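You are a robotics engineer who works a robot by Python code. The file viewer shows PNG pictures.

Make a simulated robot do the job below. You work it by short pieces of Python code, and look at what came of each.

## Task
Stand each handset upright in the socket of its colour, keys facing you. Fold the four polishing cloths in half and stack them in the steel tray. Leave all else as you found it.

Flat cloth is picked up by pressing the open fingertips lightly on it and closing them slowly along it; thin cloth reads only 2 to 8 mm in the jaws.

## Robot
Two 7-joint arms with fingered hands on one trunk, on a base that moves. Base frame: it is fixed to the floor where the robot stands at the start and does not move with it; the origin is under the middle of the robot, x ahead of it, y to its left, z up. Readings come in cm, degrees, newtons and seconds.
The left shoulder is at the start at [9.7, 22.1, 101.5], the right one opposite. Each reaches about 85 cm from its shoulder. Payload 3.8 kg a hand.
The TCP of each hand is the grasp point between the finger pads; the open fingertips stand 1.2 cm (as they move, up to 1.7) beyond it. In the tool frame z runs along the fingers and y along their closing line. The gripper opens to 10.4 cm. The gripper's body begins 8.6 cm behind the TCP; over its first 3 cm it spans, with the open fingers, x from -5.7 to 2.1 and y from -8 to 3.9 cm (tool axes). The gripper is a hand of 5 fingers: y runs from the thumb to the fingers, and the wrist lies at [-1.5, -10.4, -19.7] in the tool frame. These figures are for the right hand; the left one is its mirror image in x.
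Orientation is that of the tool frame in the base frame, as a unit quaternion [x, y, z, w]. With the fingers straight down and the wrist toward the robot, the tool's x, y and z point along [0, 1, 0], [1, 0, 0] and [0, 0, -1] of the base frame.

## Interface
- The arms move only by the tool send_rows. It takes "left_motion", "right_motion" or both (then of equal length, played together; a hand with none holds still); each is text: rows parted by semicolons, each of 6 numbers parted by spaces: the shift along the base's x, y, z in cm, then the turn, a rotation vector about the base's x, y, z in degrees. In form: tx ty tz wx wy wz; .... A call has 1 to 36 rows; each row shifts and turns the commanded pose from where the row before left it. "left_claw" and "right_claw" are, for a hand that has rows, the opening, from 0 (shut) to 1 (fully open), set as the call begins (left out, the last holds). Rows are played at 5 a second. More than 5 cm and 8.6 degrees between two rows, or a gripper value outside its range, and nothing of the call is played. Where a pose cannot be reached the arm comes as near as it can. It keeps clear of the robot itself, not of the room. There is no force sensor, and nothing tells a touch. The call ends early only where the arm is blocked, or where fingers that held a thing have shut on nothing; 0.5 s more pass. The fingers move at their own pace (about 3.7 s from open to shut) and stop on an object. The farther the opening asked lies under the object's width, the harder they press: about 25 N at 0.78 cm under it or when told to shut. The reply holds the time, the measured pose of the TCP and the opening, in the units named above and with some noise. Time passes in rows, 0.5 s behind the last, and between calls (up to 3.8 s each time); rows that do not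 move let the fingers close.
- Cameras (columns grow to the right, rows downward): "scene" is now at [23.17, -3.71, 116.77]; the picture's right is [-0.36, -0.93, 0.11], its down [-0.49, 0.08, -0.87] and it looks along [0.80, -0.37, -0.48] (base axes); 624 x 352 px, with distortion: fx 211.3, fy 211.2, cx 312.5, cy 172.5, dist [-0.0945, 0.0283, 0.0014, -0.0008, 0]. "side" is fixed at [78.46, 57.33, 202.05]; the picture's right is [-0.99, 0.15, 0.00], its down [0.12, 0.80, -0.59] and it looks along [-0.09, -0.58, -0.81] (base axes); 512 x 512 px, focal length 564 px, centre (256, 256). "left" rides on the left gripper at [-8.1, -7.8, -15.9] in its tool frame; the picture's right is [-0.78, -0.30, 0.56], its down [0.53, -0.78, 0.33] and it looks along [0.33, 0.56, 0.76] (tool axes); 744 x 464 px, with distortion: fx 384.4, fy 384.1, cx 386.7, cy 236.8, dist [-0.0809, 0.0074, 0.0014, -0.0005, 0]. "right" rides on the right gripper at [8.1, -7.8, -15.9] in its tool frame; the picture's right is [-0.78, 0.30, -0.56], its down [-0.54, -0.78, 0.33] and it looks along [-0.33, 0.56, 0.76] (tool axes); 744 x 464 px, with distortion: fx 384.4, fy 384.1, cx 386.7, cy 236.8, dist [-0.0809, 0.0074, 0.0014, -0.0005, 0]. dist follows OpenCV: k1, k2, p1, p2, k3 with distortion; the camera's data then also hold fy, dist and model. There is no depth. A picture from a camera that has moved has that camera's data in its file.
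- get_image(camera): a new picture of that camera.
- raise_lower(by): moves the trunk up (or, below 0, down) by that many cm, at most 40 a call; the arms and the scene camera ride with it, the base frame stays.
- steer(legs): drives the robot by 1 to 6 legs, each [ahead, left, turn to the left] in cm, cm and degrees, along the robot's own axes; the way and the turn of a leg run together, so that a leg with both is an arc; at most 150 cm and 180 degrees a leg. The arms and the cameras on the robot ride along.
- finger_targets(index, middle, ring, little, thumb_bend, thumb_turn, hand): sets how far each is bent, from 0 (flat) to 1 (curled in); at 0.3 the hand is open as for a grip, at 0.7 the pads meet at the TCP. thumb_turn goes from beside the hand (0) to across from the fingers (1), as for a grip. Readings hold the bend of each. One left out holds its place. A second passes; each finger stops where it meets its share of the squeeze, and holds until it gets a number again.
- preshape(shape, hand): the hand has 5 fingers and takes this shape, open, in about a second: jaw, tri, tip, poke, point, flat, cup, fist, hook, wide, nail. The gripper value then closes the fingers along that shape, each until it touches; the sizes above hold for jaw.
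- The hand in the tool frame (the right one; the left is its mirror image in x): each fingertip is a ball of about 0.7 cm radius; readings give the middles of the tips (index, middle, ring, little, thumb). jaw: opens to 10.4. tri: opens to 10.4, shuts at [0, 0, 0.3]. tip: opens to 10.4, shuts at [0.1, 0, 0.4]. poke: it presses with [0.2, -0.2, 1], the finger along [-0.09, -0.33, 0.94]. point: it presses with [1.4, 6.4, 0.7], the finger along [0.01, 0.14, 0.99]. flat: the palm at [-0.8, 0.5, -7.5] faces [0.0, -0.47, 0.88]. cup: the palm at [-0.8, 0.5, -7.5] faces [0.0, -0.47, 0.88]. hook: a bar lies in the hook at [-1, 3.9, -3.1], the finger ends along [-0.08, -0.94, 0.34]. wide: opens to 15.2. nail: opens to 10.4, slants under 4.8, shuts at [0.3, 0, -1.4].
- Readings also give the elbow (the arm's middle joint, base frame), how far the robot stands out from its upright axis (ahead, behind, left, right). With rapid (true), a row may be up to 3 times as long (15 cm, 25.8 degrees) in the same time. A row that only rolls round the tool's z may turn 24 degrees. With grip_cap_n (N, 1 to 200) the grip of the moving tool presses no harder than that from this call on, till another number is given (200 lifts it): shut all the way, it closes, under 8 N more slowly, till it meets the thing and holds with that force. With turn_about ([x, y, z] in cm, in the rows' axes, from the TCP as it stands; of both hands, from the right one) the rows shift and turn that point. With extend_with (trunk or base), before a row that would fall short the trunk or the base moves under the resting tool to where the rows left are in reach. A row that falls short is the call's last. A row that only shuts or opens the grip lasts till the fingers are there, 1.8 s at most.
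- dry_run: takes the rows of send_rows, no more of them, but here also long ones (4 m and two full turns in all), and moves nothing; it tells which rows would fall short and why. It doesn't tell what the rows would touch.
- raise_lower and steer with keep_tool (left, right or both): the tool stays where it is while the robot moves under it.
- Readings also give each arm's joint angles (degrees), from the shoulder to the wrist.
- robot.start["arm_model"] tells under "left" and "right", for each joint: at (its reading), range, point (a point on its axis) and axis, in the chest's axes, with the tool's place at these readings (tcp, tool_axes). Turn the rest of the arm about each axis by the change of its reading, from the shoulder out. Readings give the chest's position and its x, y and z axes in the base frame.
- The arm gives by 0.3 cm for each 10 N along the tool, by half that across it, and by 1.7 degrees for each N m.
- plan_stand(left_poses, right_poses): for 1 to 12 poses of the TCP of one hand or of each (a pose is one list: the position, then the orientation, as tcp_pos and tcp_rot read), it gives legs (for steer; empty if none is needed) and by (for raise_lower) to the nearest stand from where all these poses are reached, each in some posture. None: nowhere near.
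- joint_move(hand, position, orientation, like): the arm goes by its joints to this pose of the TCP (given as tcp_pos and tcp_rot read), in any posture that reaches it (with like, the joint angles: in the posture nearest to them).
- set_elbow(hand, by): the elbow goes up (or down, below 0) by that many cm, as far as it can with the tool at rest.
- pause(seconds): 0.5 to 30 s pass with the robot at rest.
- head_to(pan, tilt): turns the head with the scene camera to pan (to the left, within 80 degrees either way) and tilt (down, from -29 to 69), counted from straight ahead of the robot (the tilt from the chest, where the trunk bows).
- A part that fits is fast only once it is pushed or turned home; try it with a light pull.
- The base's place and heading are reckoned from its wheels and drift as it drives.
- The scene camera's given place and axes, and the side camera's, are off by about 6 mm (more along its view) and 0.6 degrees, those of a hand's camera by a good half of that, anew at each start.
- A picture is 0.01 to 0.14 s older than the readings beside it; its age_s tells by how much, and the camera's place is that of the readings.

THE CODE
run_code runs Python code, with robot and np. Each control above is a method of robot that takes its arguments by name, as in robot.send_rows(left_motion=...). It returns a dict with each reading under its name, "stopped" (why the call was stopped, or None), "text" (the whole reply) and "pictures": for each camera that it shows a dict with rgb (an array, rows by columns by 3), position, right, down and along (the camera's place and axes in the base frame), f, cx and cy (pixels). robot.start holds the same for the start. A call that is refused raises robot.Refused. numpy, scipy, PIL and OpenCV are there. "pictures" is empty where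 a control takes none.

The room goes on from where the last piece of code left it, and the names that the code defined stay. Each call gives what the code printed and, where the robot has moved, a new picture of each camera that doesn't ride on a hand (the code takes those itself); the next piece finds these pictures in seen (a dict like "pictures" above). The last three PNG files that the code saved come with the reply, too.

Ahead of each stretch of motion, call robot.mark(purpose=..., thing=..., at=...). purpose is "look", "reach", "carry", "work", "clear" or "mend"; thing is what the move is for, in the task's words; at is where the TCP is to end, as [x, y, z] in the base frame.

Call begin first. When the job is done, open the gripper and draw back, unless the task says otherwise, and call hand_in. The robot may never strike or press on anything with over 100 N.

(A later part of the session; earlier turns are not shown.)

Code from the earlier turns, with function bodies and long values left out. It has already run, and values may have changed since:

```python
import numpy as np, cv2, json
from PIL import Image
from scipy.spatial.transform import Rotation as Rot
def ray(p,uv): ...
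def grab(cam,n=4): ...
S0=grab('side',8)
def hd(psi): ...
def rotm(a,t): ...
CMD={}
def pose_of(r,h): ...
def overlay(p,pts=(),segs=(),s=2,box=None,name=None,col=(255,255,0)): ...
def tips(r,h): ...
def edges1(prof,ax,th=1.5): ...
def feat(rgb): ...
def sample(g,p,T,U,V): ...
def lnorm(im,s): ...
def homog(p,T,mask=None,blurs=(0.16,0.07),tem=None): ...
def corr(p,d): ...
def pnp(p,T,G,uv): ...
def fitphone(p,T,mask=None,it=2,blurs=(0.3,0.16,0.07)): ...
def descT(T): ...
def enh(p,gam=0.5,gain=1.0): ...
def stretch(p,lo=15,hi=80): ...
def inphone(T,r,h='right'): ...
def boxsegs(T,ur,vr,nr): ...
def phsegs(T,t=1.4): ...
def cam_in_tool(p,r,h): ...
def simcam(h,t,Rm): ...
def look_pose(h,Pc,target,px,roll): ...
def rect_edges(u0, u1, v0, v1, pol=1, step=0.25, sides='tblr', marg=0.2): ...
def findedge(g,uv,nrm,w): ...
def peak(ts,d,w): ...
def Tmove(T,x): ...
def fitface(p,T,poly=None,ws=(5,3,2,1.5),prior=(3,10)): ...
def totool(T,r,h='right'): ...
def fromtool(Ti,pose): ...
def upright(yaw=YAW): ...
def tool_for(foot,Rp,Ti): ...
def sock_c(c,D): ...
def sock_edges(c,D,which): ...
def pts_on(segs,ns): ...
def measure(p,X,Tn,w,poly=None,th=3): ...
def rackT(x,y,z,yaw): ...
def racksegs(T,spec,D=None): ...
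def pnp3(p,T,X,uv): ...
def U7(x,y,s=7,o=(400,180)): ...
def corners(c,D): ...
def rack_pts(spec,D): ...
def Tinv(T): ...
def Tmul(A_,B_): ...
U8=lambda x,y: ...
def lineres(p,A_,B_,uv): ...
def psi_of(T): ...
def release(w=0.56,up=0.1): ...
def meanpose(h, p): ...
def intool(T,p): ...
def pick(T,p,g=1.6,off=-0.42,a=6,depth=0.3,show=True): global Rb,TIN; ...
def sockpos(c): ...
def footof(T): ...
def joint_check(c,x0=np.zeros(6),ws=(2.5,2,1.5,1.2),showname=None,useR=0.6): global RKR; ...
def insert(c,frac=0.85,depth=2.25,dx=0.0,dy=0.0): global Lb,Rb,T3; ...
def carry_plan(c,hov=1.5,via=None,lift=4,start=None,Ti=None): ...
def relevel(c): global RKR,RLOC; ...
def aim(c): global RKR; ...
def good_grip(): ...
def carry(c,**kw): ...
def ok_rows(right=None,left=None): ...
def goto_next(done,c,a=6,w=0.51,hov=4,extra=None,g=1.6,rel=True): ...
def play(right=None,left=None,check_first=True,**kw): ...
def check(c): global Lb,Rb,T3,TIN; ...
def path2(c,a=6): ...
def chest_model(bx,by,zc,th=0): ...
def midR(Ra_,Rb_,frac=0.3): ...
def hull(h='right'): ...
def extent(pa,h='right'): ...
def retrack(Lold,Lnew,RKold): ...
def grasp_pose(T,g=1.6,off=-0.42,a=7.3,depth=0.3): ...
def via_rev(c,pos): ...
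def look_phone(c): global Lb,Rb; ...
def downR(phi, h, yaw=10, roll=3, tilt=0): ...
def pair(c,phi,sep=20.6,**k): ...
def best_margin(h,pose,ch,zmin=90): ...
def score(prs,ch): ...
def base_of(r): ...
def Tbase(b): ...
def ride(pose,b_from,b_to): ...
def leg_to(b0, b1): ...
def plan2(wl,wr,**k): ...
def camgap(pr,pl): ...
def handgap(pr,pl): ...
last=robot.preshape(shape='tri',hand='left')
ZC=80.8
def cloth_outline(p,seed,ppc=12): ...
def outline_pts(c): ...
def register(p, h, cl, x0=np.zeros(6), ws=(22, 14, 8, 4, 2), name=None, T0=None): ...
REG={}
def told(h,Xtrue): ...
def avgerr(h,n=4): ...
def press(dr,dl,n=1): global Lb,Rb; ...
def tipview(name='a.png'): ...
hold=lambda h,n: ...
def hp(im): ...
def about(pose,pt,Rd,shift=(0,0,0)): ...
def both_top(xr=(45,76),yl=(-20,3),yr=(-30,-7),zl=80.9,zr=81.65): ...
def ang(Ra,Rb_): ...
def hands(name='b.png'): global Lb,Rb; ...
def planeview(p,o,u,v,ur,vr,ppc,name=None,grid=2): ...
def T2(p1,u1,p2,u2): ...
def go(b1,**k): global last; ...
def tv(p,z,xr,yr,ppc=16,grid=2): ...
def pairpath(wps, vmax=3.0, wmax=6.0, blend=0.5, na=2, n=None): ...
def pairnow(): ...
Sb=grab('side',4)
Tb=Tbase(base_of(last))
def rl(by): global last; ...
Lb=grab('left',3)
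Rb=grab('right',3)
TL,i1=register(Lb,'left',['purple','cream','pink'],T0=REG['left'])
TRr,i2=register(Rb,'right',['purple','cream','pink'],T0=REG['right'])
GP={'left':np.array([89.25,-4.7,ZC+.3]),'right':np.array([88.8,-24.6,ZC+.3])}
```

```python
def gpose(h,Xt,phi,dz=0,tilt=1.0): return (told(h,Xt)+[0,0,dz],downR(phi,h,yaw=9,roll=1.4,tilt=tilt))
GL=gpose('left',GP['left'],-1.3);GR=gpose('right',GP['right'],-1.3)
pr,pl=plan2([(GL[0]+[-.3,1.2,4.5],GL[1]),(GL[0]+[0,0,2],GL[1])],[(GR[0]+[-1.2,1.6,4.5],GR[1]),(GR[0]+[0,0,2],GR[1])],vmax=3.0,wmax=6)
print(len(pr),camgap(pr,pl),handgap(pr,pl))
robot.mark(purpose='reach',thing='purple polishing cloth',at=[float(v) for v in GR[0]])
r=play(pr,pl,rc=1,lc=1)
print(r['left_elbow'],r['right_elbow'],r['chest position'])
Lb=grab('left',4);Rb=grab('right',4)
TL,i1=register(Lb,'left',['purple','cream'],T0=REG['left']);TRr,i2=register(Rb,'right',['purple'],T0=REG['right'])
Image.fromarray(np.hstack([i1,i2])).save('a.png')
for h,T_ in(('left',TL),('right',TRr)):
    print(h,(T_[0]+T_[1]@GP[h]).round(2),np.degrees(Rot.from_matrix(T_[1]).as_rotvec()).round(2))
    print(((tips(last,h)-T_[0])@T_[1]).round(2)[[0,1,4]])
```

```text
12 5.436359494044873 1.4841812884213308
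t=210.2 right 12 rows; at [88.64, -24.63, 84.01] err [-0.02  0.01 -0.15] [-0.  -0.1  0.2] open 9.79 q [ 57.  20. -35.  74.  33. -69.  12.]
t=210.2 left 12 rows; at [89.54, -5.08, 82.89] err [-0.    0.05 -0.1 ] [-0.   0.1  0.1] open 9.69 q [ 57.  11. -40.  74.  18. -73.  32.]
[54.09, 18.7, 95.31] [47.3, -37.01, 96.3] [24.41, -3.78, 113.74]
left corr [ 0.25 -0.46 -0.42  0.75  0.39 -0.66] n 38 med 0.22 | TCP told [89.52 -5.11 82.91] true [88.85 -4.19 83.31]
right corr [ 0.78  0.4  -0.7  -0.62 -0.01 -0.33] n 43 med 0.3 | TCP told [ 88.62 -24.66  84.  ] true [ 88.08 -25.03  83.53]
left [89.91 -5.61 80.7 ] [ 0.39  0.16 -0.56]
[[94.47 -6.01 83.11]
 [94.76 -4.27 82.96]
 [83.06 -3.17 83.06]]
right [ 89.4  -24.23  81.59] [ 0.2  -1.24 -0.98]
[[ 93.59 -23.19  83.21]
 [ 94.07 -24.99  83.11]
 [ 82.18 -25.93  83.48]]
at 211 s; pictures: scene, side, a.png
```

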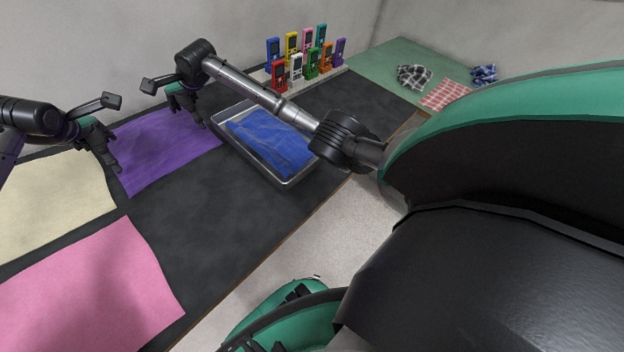

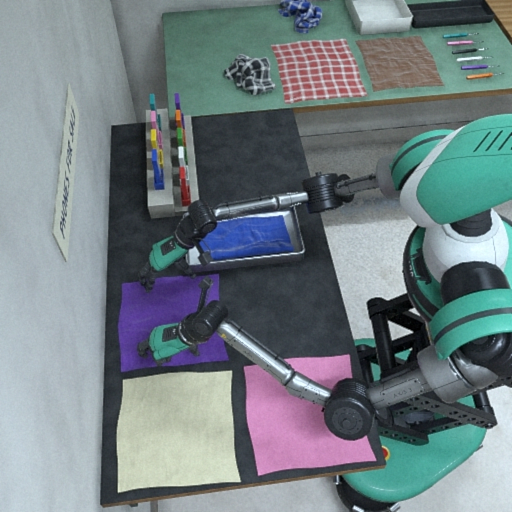

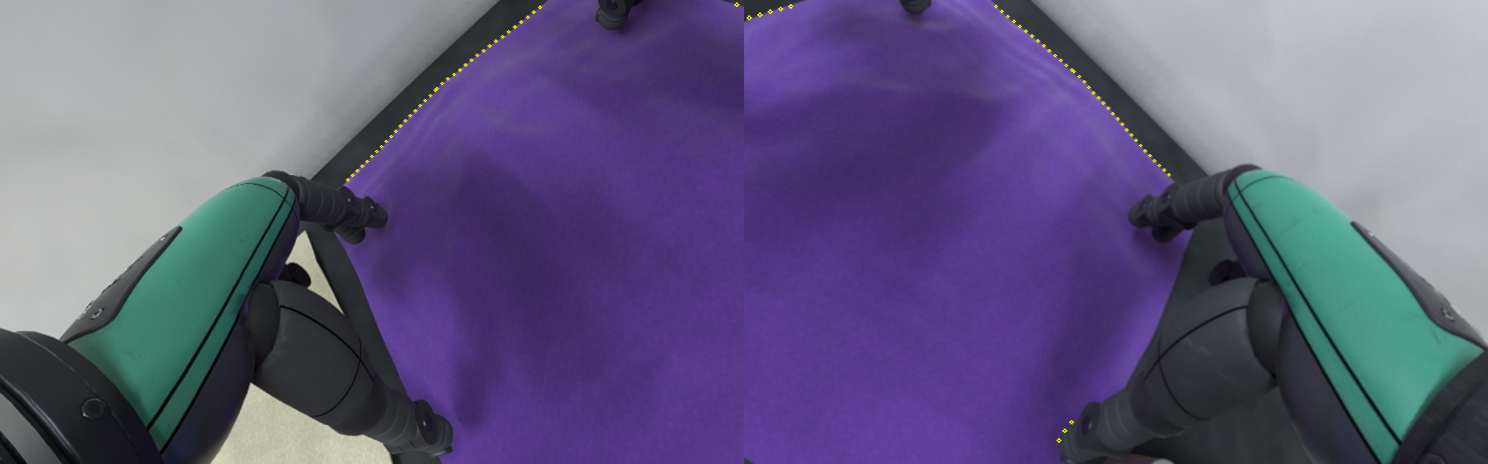

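```python
Sb=grab('side',6)
def truetips(h,T_): return ((tips(last,h)-T_[0])@T_[1])
pts=[(X,.7) for h in('left','right') for X in truetips(h,REG[h])[[0,1,4]]]
overlay(enh(Sb,.6),pts,s=8,box=(112,245,232,380),name='a.png')
for h in('left','right'): print(h,truetips(h,REG[h])[[0,1,4]].round(2))
i1=tv(enh(Lb,.7),80.7,(76,104),(-22,2),24);i2=tv(enh(Rb,.7),81.5,(76,104),(-31,-7),24)
Image.fromarray(np.hstack([i1,i2])).save('b.png')
```

```text
left [[94.84 -6.58 82.76]
 [95.15 -4.83 82.63]
 [83.45 -3.6  82.83]]
right [[ 94.32 -22.79  82.6 ]
 [ 94.8  -24.59  82.52]
 [ 82.89 -25.46  82.91]]
at 213 s; pictures: a.png, b.png
```

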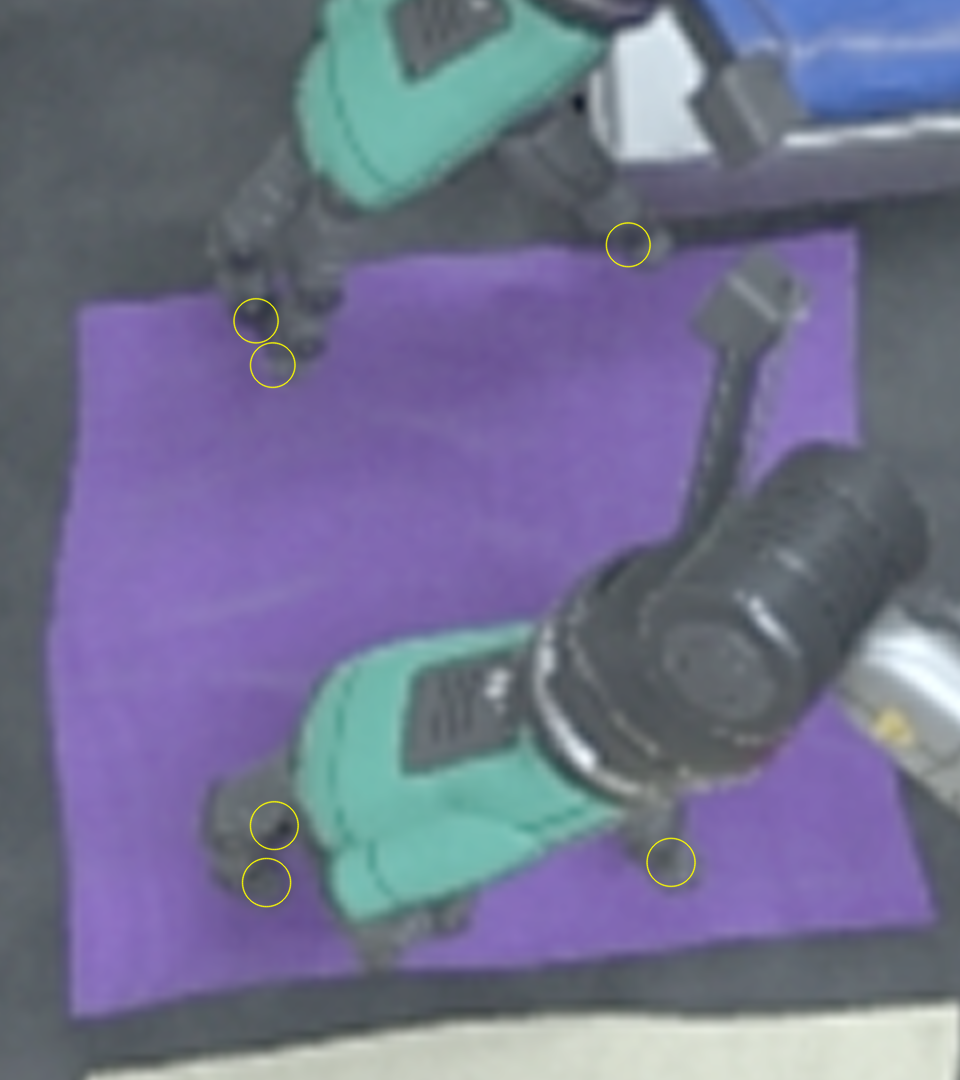

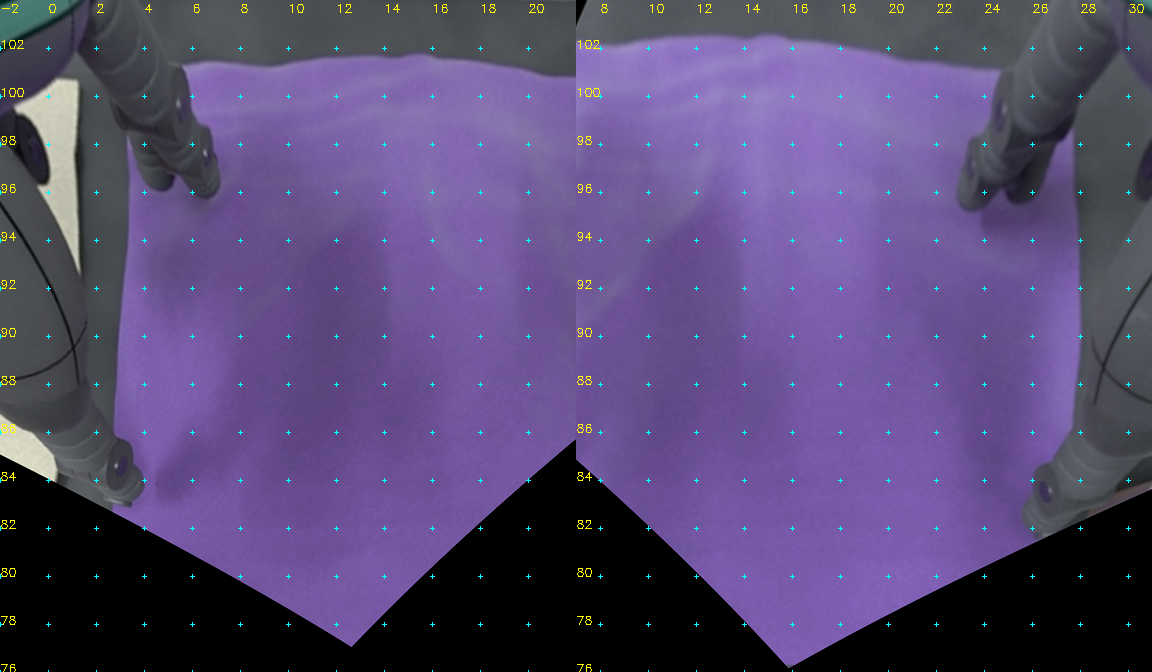

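```python
print('baseline',avgerr('left')[0],avgerr('right')[0])
robot.mark(purpose='reach',thing='purple polishing cloth',at=[89.26,-24.6,81.75])
pr,pl=plan2([(CMD['left'][0]+[.15,-.2,-1.2],None),([CMD['left'][0][0]+.15,CMD['left'][0][1]-.2,80.95],None)],[(CMD['right'][0]+[.6,0,-1.5],None),([CMD['right'][0][0]+.6,CMD['right'][0][1],81.75],None)],vmax=.8,na=1,blend=.3)
r=play(pr,pl)
def touch():
    global Lb,Rb
    el,Lb=avgerr('left',5);er,Rb=avgerr('right',5)
    for h,e,p in(('left',el,Lb),('right',er,Rb)):
        Rm=meanpose(h,p)[1];print(h,'cmd',CMD[h][0].round(2),'err',e.round(2),np.degrees(Rot.from_matrix(Rm@CMD[h][1].T).as_rotvec()).round(2),'open',last[h+'_opening'],np.array(last[h+'_fingertips'])[[0,1,4]].tolist())
touch();tipview()
```

```text
baseline [-0.01  0.03 -0.07] [-0.04 -0.01 -0.16]
t=217.2 right 5 rows; at [89.24, -24.6, 81.88] err [-0.02  0.04  0.13] [-0.1 -0.5  0.1] open 9.79 q [ 57.  19. -35.  70.  32. -65.  12.]
t=217.2 left 5 rows; at [89.63, -5.33, 81.07] err [-0.06  0.    0.12] [-0.1 -0.1  0.1] open 9.69 q [ 56.  10. -40.  72.  17. -70.  32.]
left cmd [89.69 -5.33 80.95] err [-0.05  0.02  0.14] [-0.12 -0.22  0.05] open 9.69 [[-0.88, 5.83, 0.31], [0.89, 5.82, 0.41], [0.0, -5.9, 0.11]]
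right cmd [ 89.26 -24.64  81.75] err [-0.01  0.04  0.14] [-0.05 -0.63  0.04] open 9.79 [[0.94, 5.71, 0.33], [-0.92, 5.91, 0.39], [-0.01, -5.99, 0.07]]
at 218 s; pictures: scene, side, a.png
```

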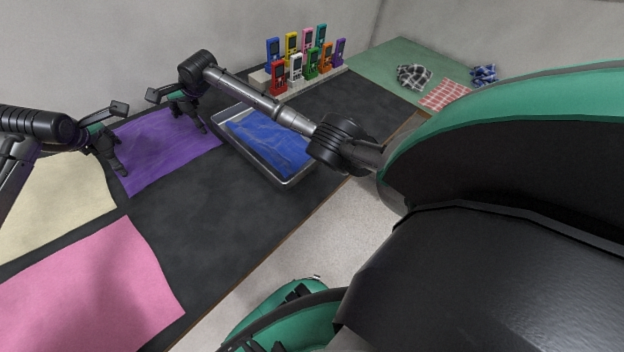

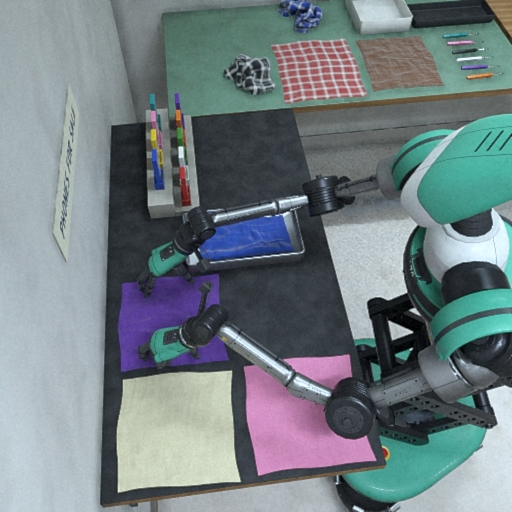

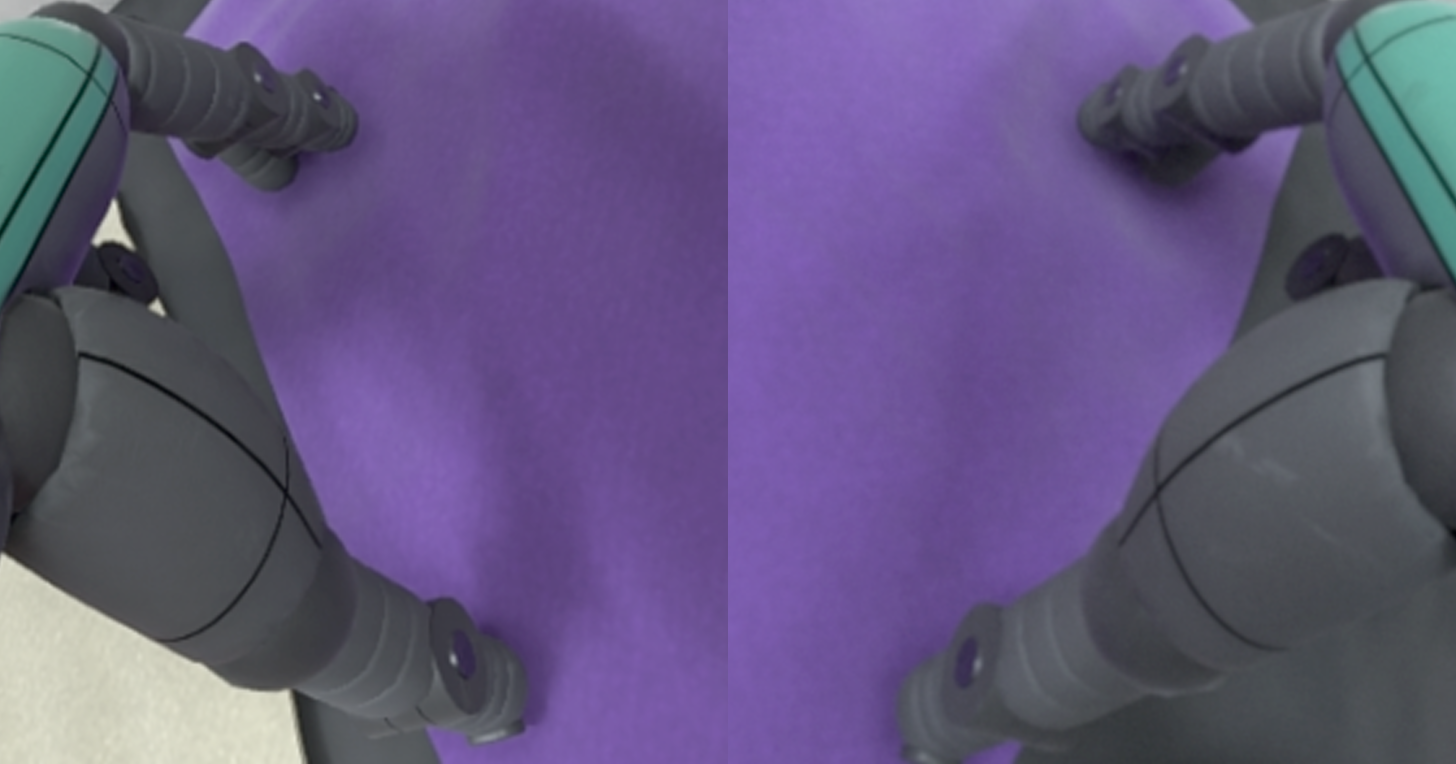

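```python
def settle(dzl,tl_,dzr,tr_):
    AX=np.array([0,-1.,0]);o={}
    for h,dz,t_ in(('left',dzl,tl_),('right',dzr,tr_)):
        o[h]=[about(CMD[h],CMD[h][0],rotm(AX,np.radians(t_)),[0,0,-dz])]
    play(o['right'],o['left'],quiet=True,check_first=False);touch()
robot.mark(purpose='work',thing='purple polishing cloth',at=[89.26,-24.6,81.6])
settle(.22,.4,.13,1.2);tipview()
```

```text
left cmd [89.69 -5.33 80.73] err [-0.04 -0.    0.36] [-0.16  0.26  0.1 ] open 9.79 [[-0.88, 5.83, 0.31], [0.89, 5.82, 0.41], [0.03, -5.88, 0.29]]
right cmd [ 89.26 -24.64  81.62] err [-0.06  0.01  0.2 ] [-0.11  0.07 -0.  ] open 9.72 [[0.94, 5.71, 0.33], [-0.91, 5.98, 0.32], [-0.01, -5.99, 0.07]]
at 219 s; pictures: scene, side, a.png
```

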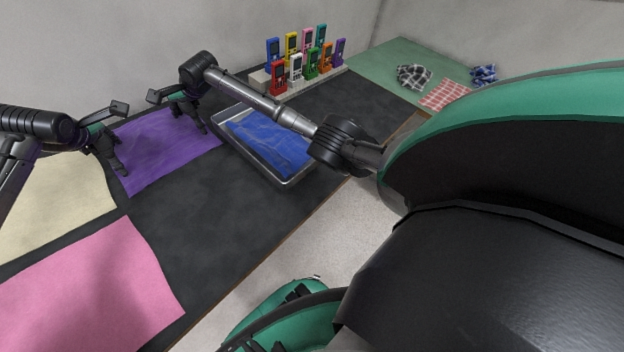

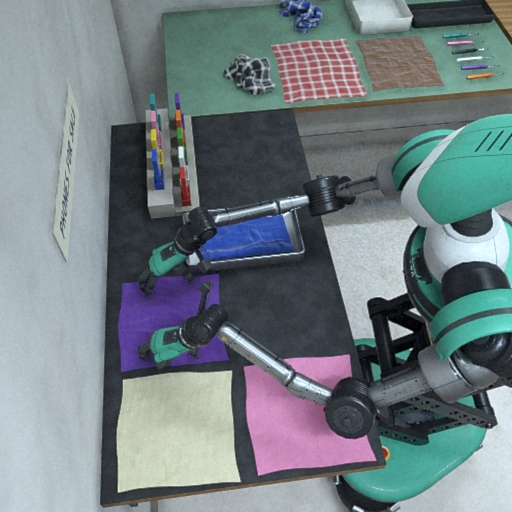

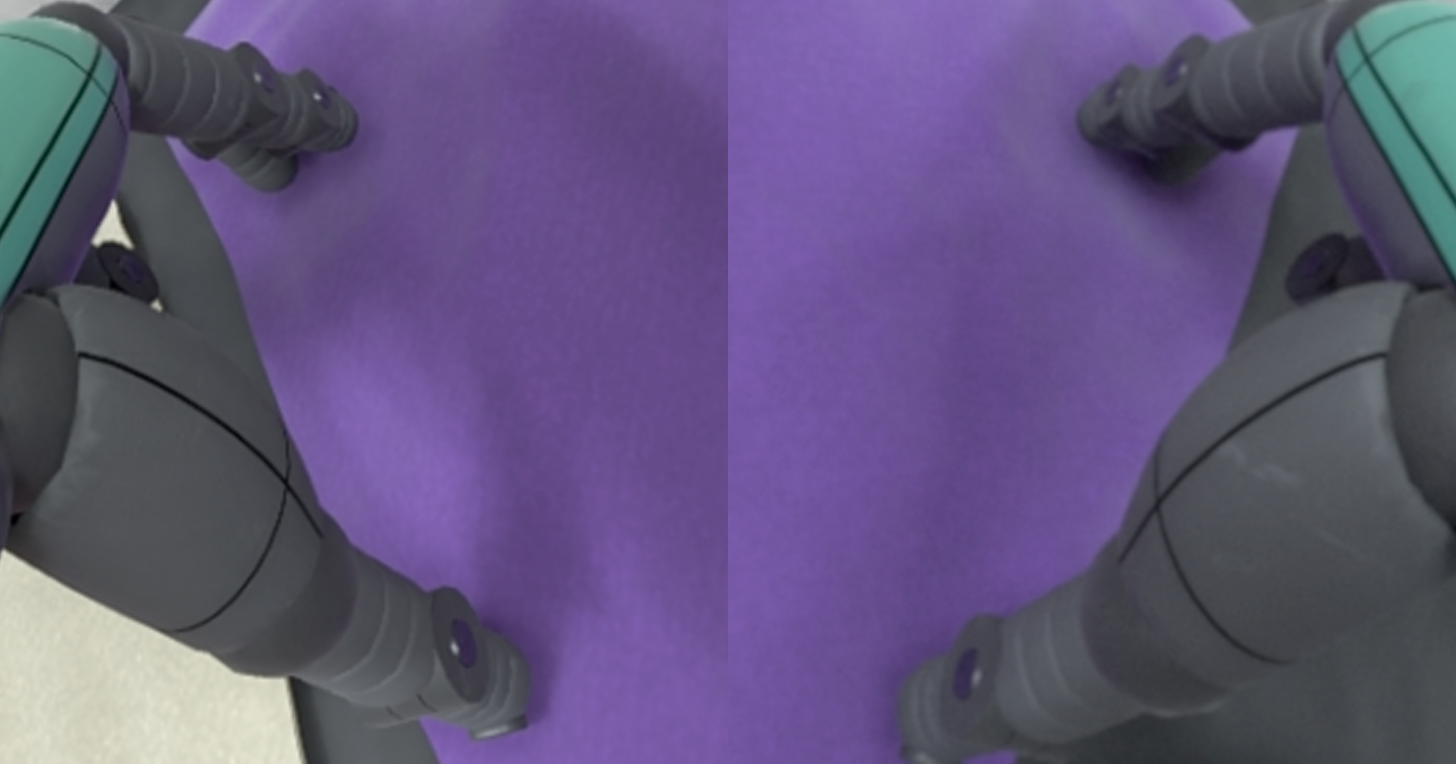

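```python
robot.mark(purpose='work',thing='purple polishing cloth',at=[92.9,-24.7,81.7])
fw=hd(-1.3);nn=13
Pr=[(CMD['right'][0]+fw*min(3.6,0.28*(k+1))+[0,0,min(.08,.02*(k+1))],CMD['right'][1]) for k in range(nn)]
Pl=[(CMD['left'][0]+fw*min(3.6,0.28*(k+1))+[0,0,min(.2,.06*(k+1))],CMD['left'][1]) for k in range(nn)]
r=play(Pr,Pl,rc=.3,lc=.3)
touch()
def both_top(xr,yl,yr,zl,zr):
    Image.fromarray(np.hstack([tv(enh(Lb,.7),zl,xr,yl,22),tv(enh(Rb,.7),zr,xr,yr,22)])).save('a.png')
    print('tips L',tips(last,'left')[[0,1,4]].round(2).tolist(),'R',tips(last,'right')[[0,1,4]].round(2).tolist())
both_top((76,106),(-22,2),(-31,-7),80.8,81.55)
Sb=grab('side',4);Image.fromarray(tv(enh(Sb,.7),80.8,(72,106),(-34,6),20,2)).save('b.png')
```

```text
t=223.3 right 13 rows; at [92.87, -24.58, 82.03] err [0.01 0.14 0.33] [-0.   0.1 -0. ] open 3.2 q [ 63.  14. -36.  57.  33. -61.   7.]
t=223.3 left 13 rows; at [93.26, -5.49, 81.27] err [-0.03 -0.08  0.34] [0.2 0.3 0.1] open 0.82 q [ 62.   6. -40.  58.  18. -66.  28.]
STOPPED: stopped in row 13 (right hand): the held thing left the tool; the commanded pose is now the measured one
left cmd [93.26 -5.49 81.27] err [0.   0.01 0.02] [-0.06 -0.18 -0.02] open 0.82 [[-0.82, 0.1, 0.35], [0.9, 0.74, 0.35], [-0.06, -2.01, 0.29]]
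right cmd [ 92.87 -24.58  82.03] err [-0.02 -0.08 -0.  ] [ 0.02 -0.07  0.02] open 3.2 [[0.9, 2.38, 0.37], [-0.94, 2.23, 0.39], [0.09, -2.26, 0.33]]
tips L [[93.22, -6.32, 80.94], [94.15, -4.74, 80.92], [91.28, -5.2, 80.94]] R [[95.12, -23.36, 81.76], [95.22, -25.2, 81.7], [90.63, -24.79, 81.62]]
at 224 s; pictures: scene, side, a.png, b.png
```

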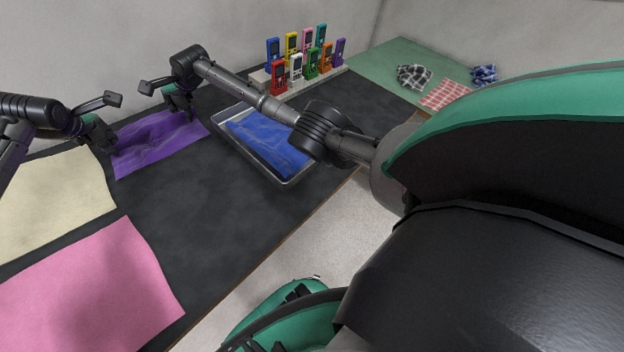

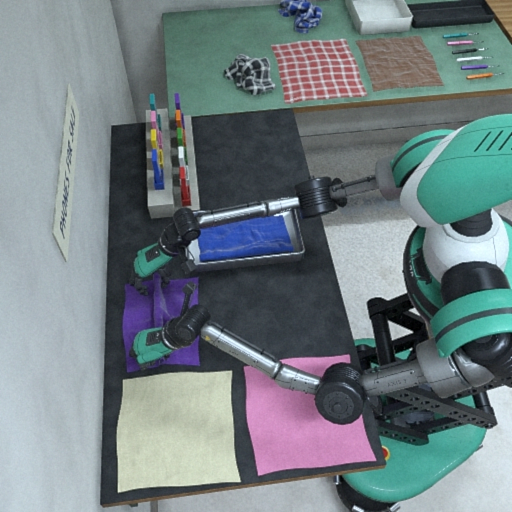

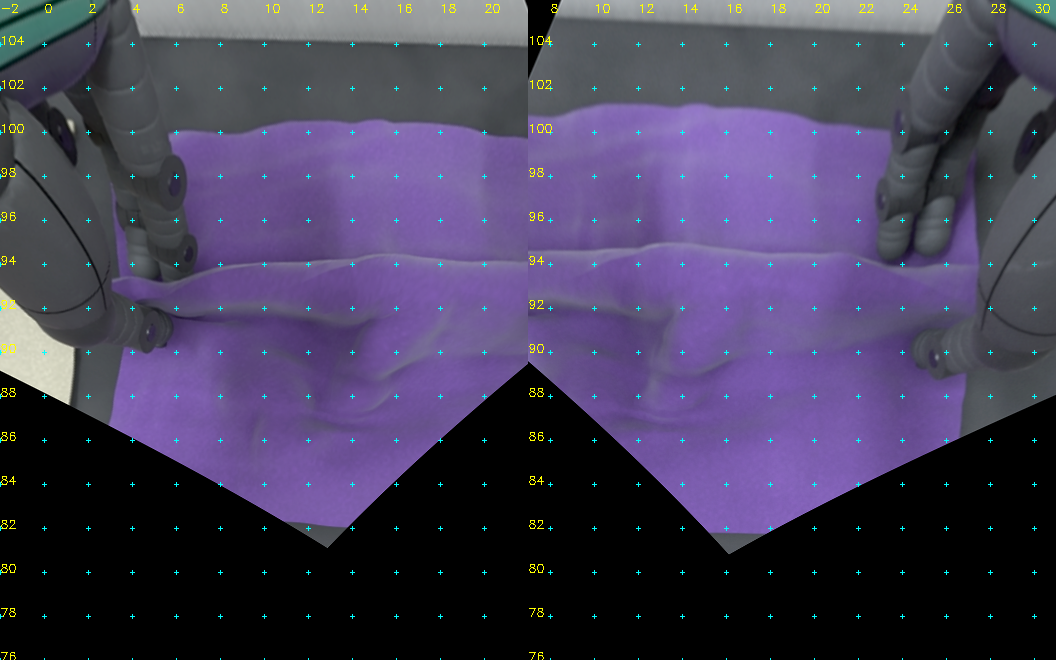

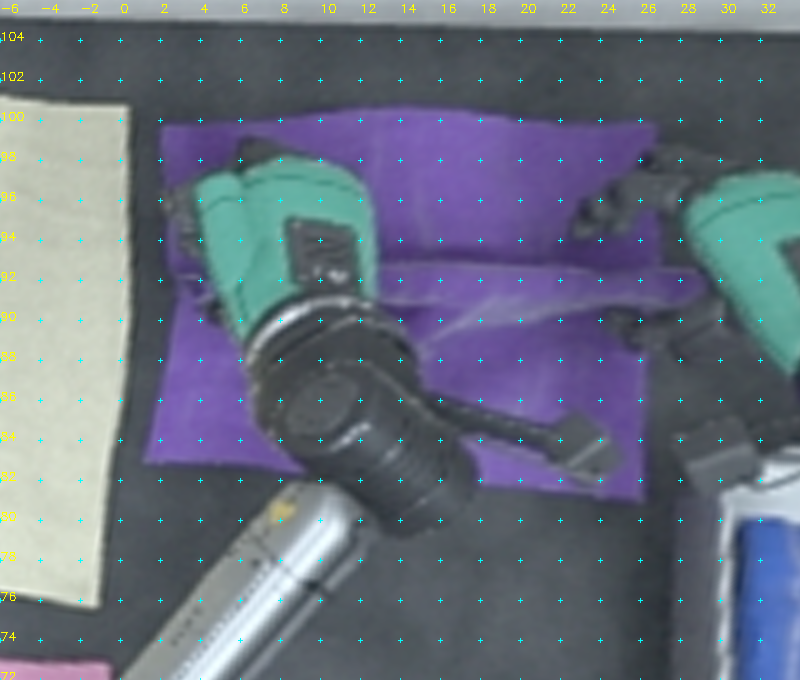

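```python
robot.mark(purpose='work',thing='purple polishing cloth',at=[90.7,-24.5,81.95])
AX=np.array([0,-1.,0]);p0_=CMD['right'];fg=tips(last,'right')[:2].mean(0)
Pr=[about(p0_,fg,rotm(AX,np.radians(-4*s1)),-fw*2.2*s2+[0,0,-dz]) for s1,s2,dz in((.6,0,.08),(1,.15,.13),(1,.45,.13),(1,.75,.13),(.7,.97,.13),(0,1,.1))]
Pl=[(CMD['left'][0]+fw*min(.5,.2*(k+1))-[0,0,.04],CMD['left'][1]) for k in range(len(Pr))]
r=play(Pr,Pl,lc=0)
touch()
both_top((76,106),(-22,2),(-31,-7),80.8,81.55)
Sb=grab('side',4);Image.fromarray(tv(enh(Sb,.7),80.8,(72,106),(-34,6),20,2)).save('b.png')
```

```text
t=225.6 right 6 rows; at [90.57, -24.6, 82.05] err [-0.1  -0.07  0.12] [ 0.3  0.2 -0.1] open 2.99 q [ 59.  17. -35.  66.  32. -64.  10.]
t=225.6 left 6 rows; at [93.71, -5.51, 81.26] err [-0.05 -0.01  0.03] [ 0.1 -0.2  0. ] open 0.2 q [ 63.   5. -40.  56.  18. -64.  28.]
left cmd [93.76 -5.5  81.23] err [-0.12  0.03 -0.02] [-0.02 -0.13  0.02] open 0.2 [[-0.75, -0.27, 0.21], [0.97, 0.1, 0.44], [0.02, -1.82, 0.35]]
right cmd [ 90.67 -24.53  81.93] err [-0.07 -0.05  0.12] [ 0.06 -0.07 -0.07] open 2.99 [[0.95, 2.26, 0.47], [-0.94, 2.23, 0.39], [0.09, -2.26, 0.33]]
tips L [[93.32, -6.2, 81.06], [93.99, -4.58, 80.81], [91.93, -5.17, 80.87]] R [[92.7, -23.35, 81.68], [92.92, -25.23, 81.71], [88.33, -24.8, 81.65]]
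at 226 s; pictures: scene, side, a.png, b.png
```

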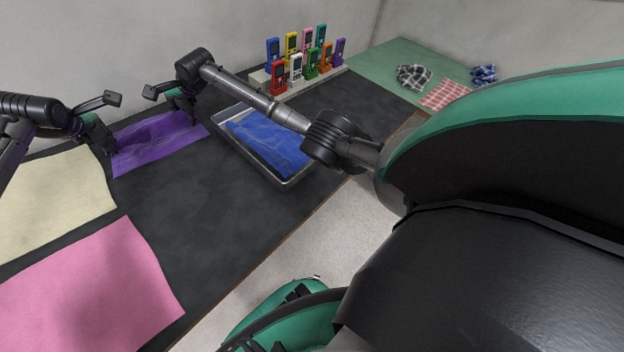

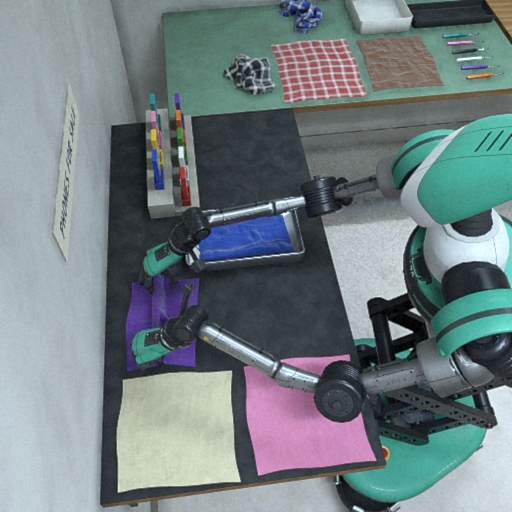

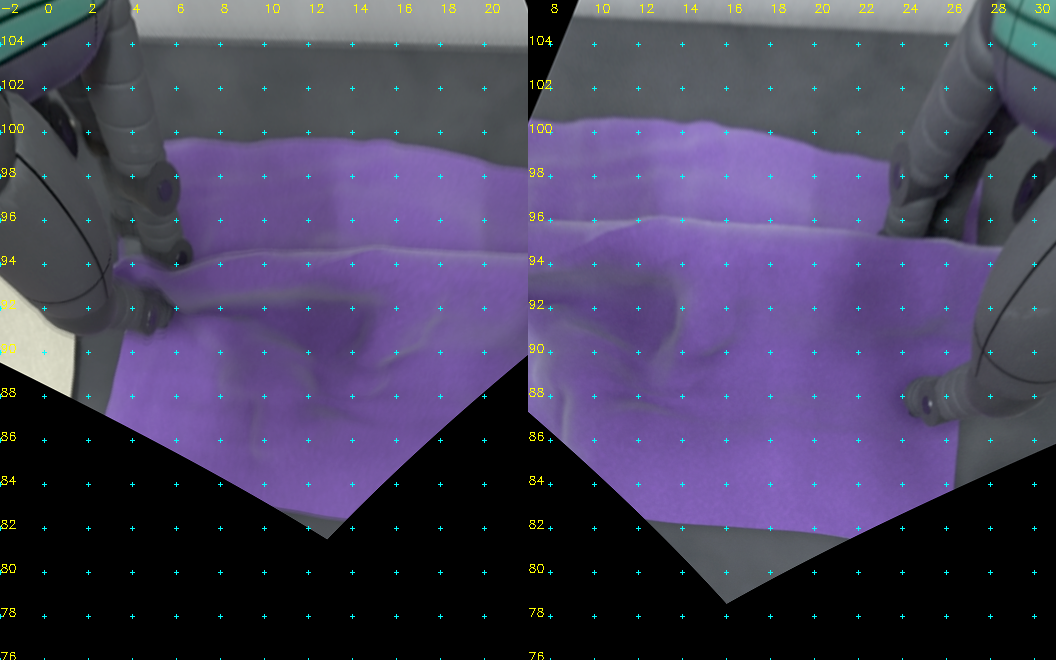

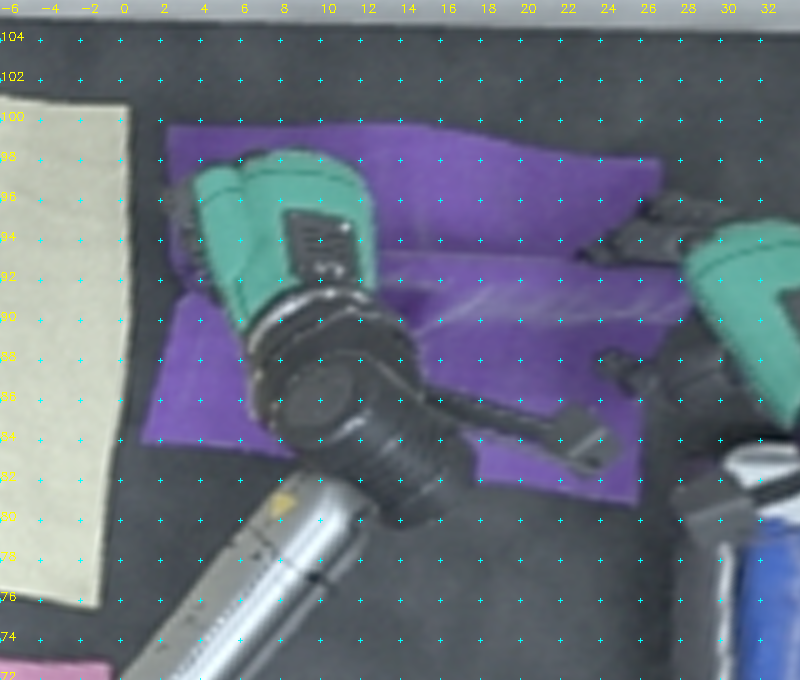

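```python
Pr=[(CMD['right'][0]+fw*min(.9,.18*(k+1))-[0,0,.06],CMD['right'][1]) for k in range(7)]
r=play(Pr,None,rc=0)
touch()
both_top((76,106),(-22,2),(-31,-7),80.8,81.55)
Sb=grab('side',4);Image.fromarray(tv(enh(Sb,.7),80.8,(72,106),(-34,6),20,2)).save('b.png');hands('c.png')
```

```text
t=227.9 right 7 rows; at [91.4, -24.58, 81.93] err [-0.17 -0.03  0.06] [-0.1  0.2 -0.2] open 0.37 q [ 60.  16. -35.  62.  32. -63.   9.]
left cmd [93.76 -5.5  81.23] err [-0.07  0.01 -0.03] [-0.05 -0.23 -0.02] open 0.0 [[-0.84, -0.22, 0.21], [0.95, -0.26, 0.17], [0.09, -1.24, 0.14]]
right cmd [ 91.57 -24.55  81.87] err [-0.14 -0.06  0.06] [-0.03  0.02 -0.08] open 0.37 [[0.69, -0.31, 0.17], [-0.9, -0.28, 0.13], [0.05, -1.63, 0.21]]
tips L [[93.29, -6.3, 81.0], [93.57, -4.53, 81.01], [92.45, -5.2, 81.03]] R [[91.01, -23.93, 81.76], [91.24, -25.51, 81.78], [89.78, -24.74, 81.67]]
at 228 s; pictures: scene, side, a.png, b.png, c.png
```

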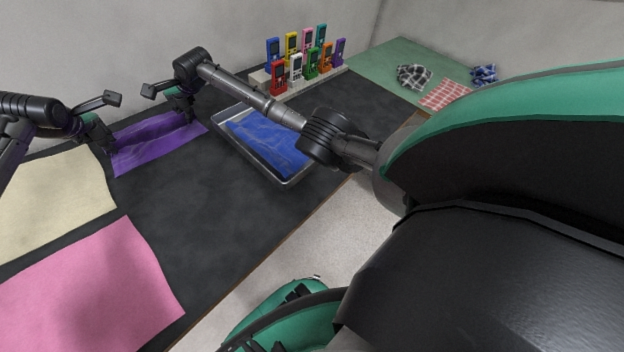

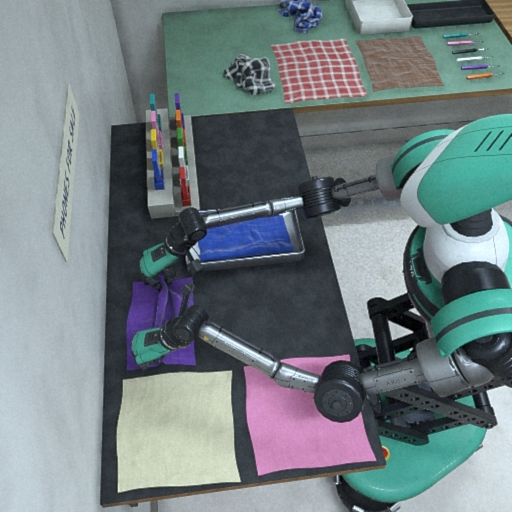

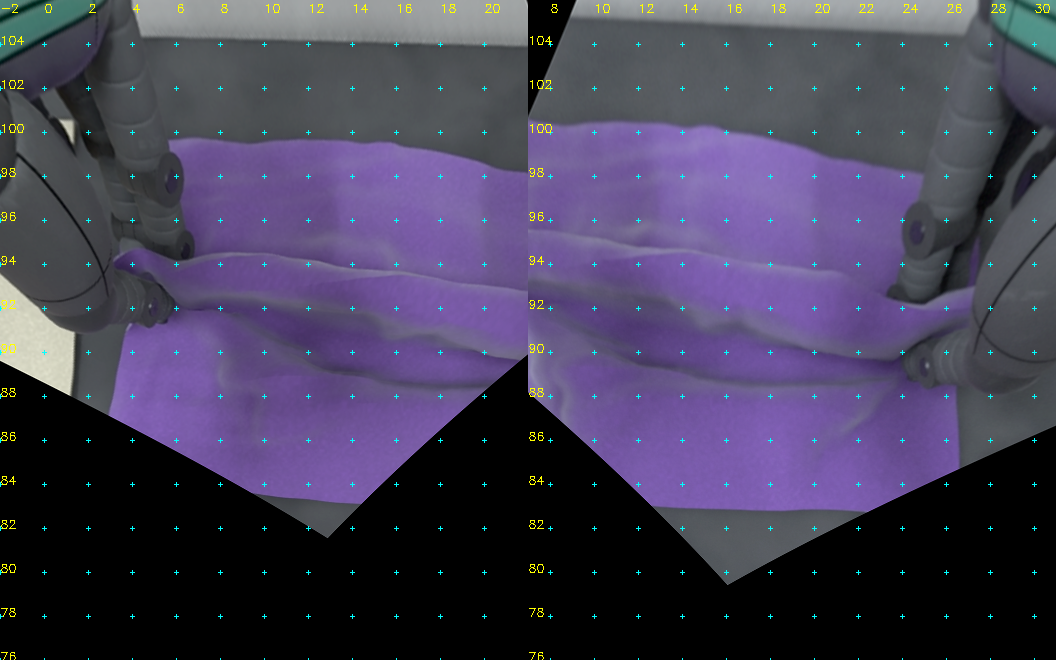

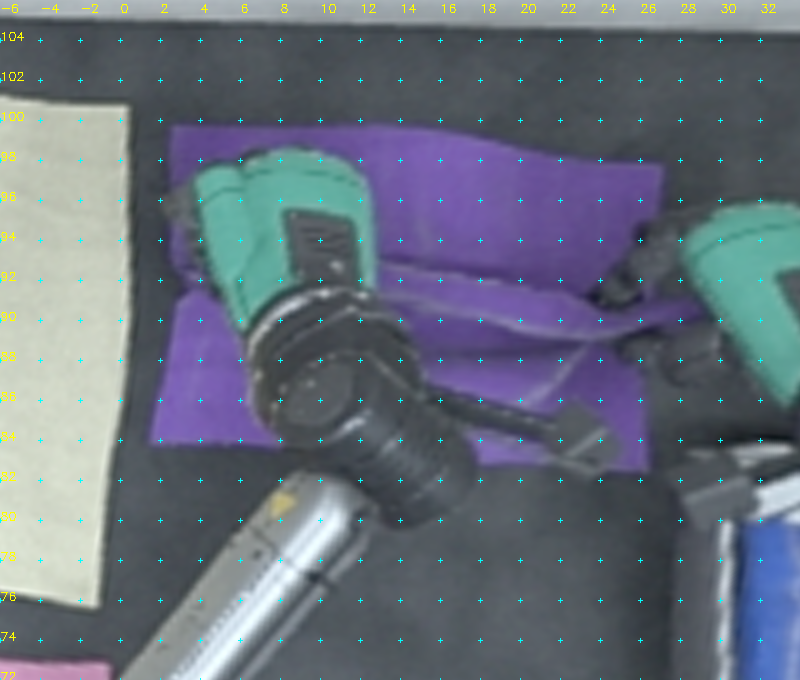

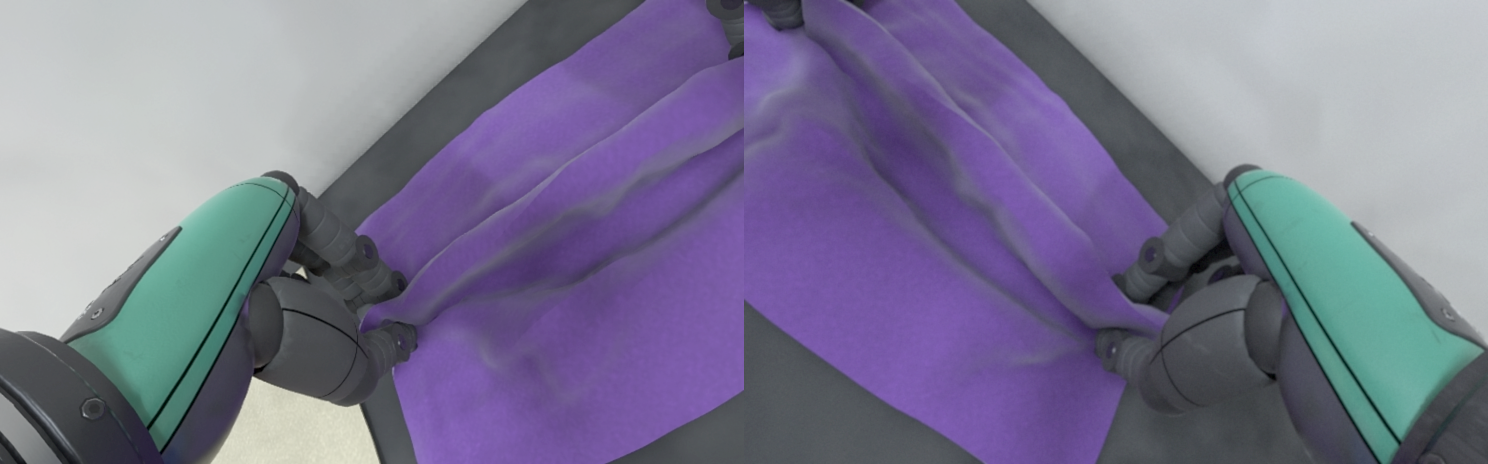

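```python
print(pairnow())
c,a_,_=pairnow()
pr,pl=pairpath([(c+[-.5,0,5],a_,0),(c+[-6.5,0.5,14.2],a_-3,0)],vmax=2.2)
robot.mark(purpose='carry',thing='purple polishing cloth',at=[float(v) for v in pr[-1][0]])
r=play(pr,pl)
hands()
Sb=grab('side',4);Sc=grab('scene',4)
overlay(enh(Sc,.6),s=4,box=(20,30,260,190),name='a.png')
```

```text
(array([ 92.67, -15.03,  81.55]), np.float64(83.4), np.float64(19.17))
t=230.5 right 10 rows; at [84.52, -24.02, 96.01] err [-0.05 -0.04 -0.06] [-0.2 -0.2  0.3] open 0.0 q [ 61.  23. -31.  91.  33. -88.  20.]
t=230.5 left 10 rows; at [87.72, -5.08, 95.33] err [-0.05 -0.   -0.1 ] [-0.1 -0.3 -0.1] open 0.0 q [ 67.  14. -39.  84.  27. -88.  31.]
at 232 s; pictures: scene, side, b.png, a.png
```

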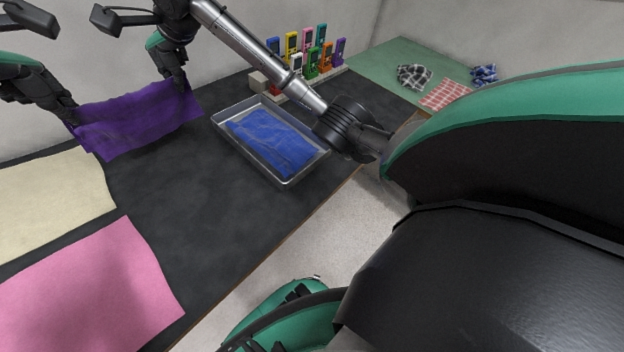

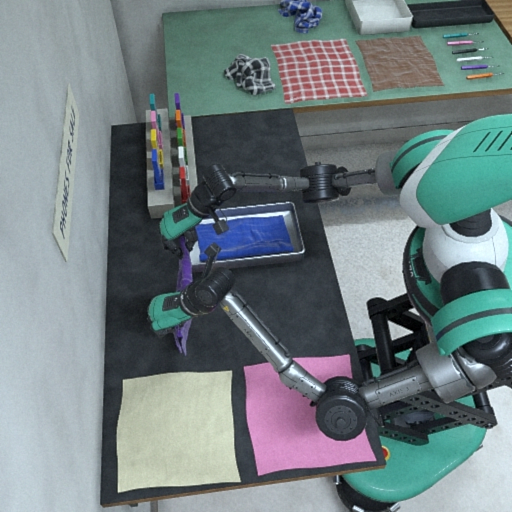

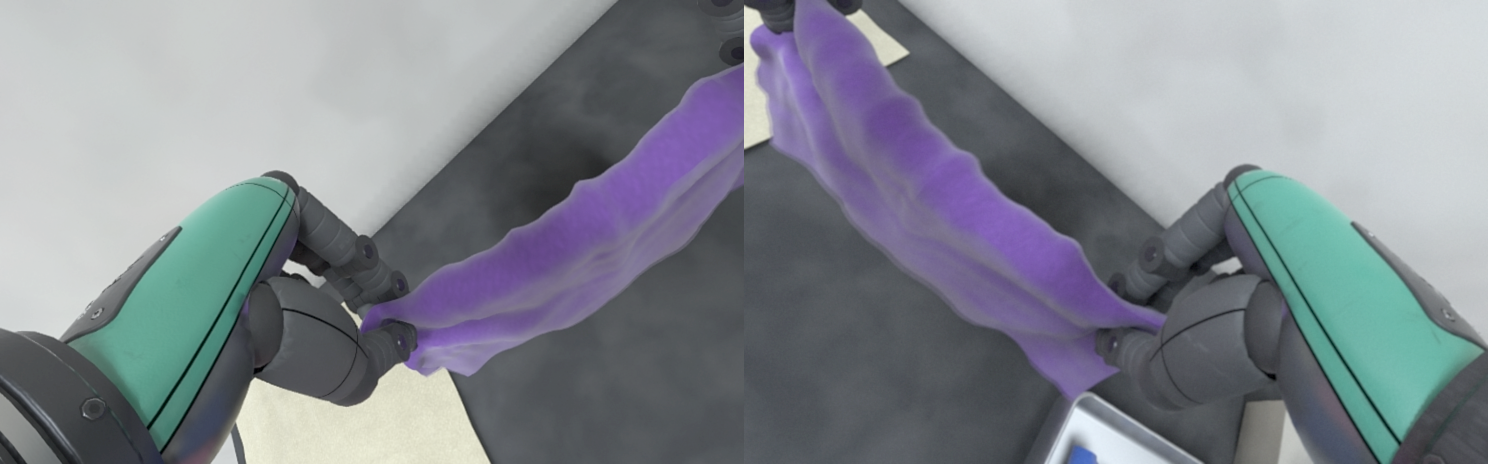

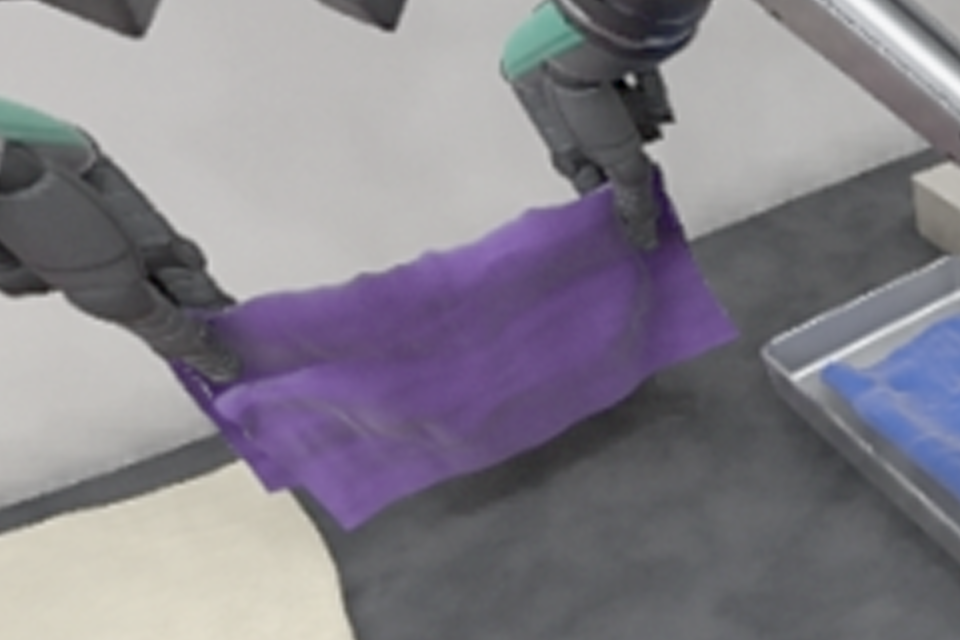

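```python
overlay(enh(Sb,.6),s=9,box=(140,225,230,365),name='a.png')
c,a_,_=pairnow();u=-hd(a_);o=c-hd(a_-90)*1.0;o[2]=0
planeview(enh(Sc,.6),o,u,[0,0,1],(-16,16),(80,102),28,name='b.png')
overlay(enh(Lb,.7),s=5,box=(350,280,530,400),name='c.png')
```

```text
at 232 s; pictures: a.png, b.png, c.png
```

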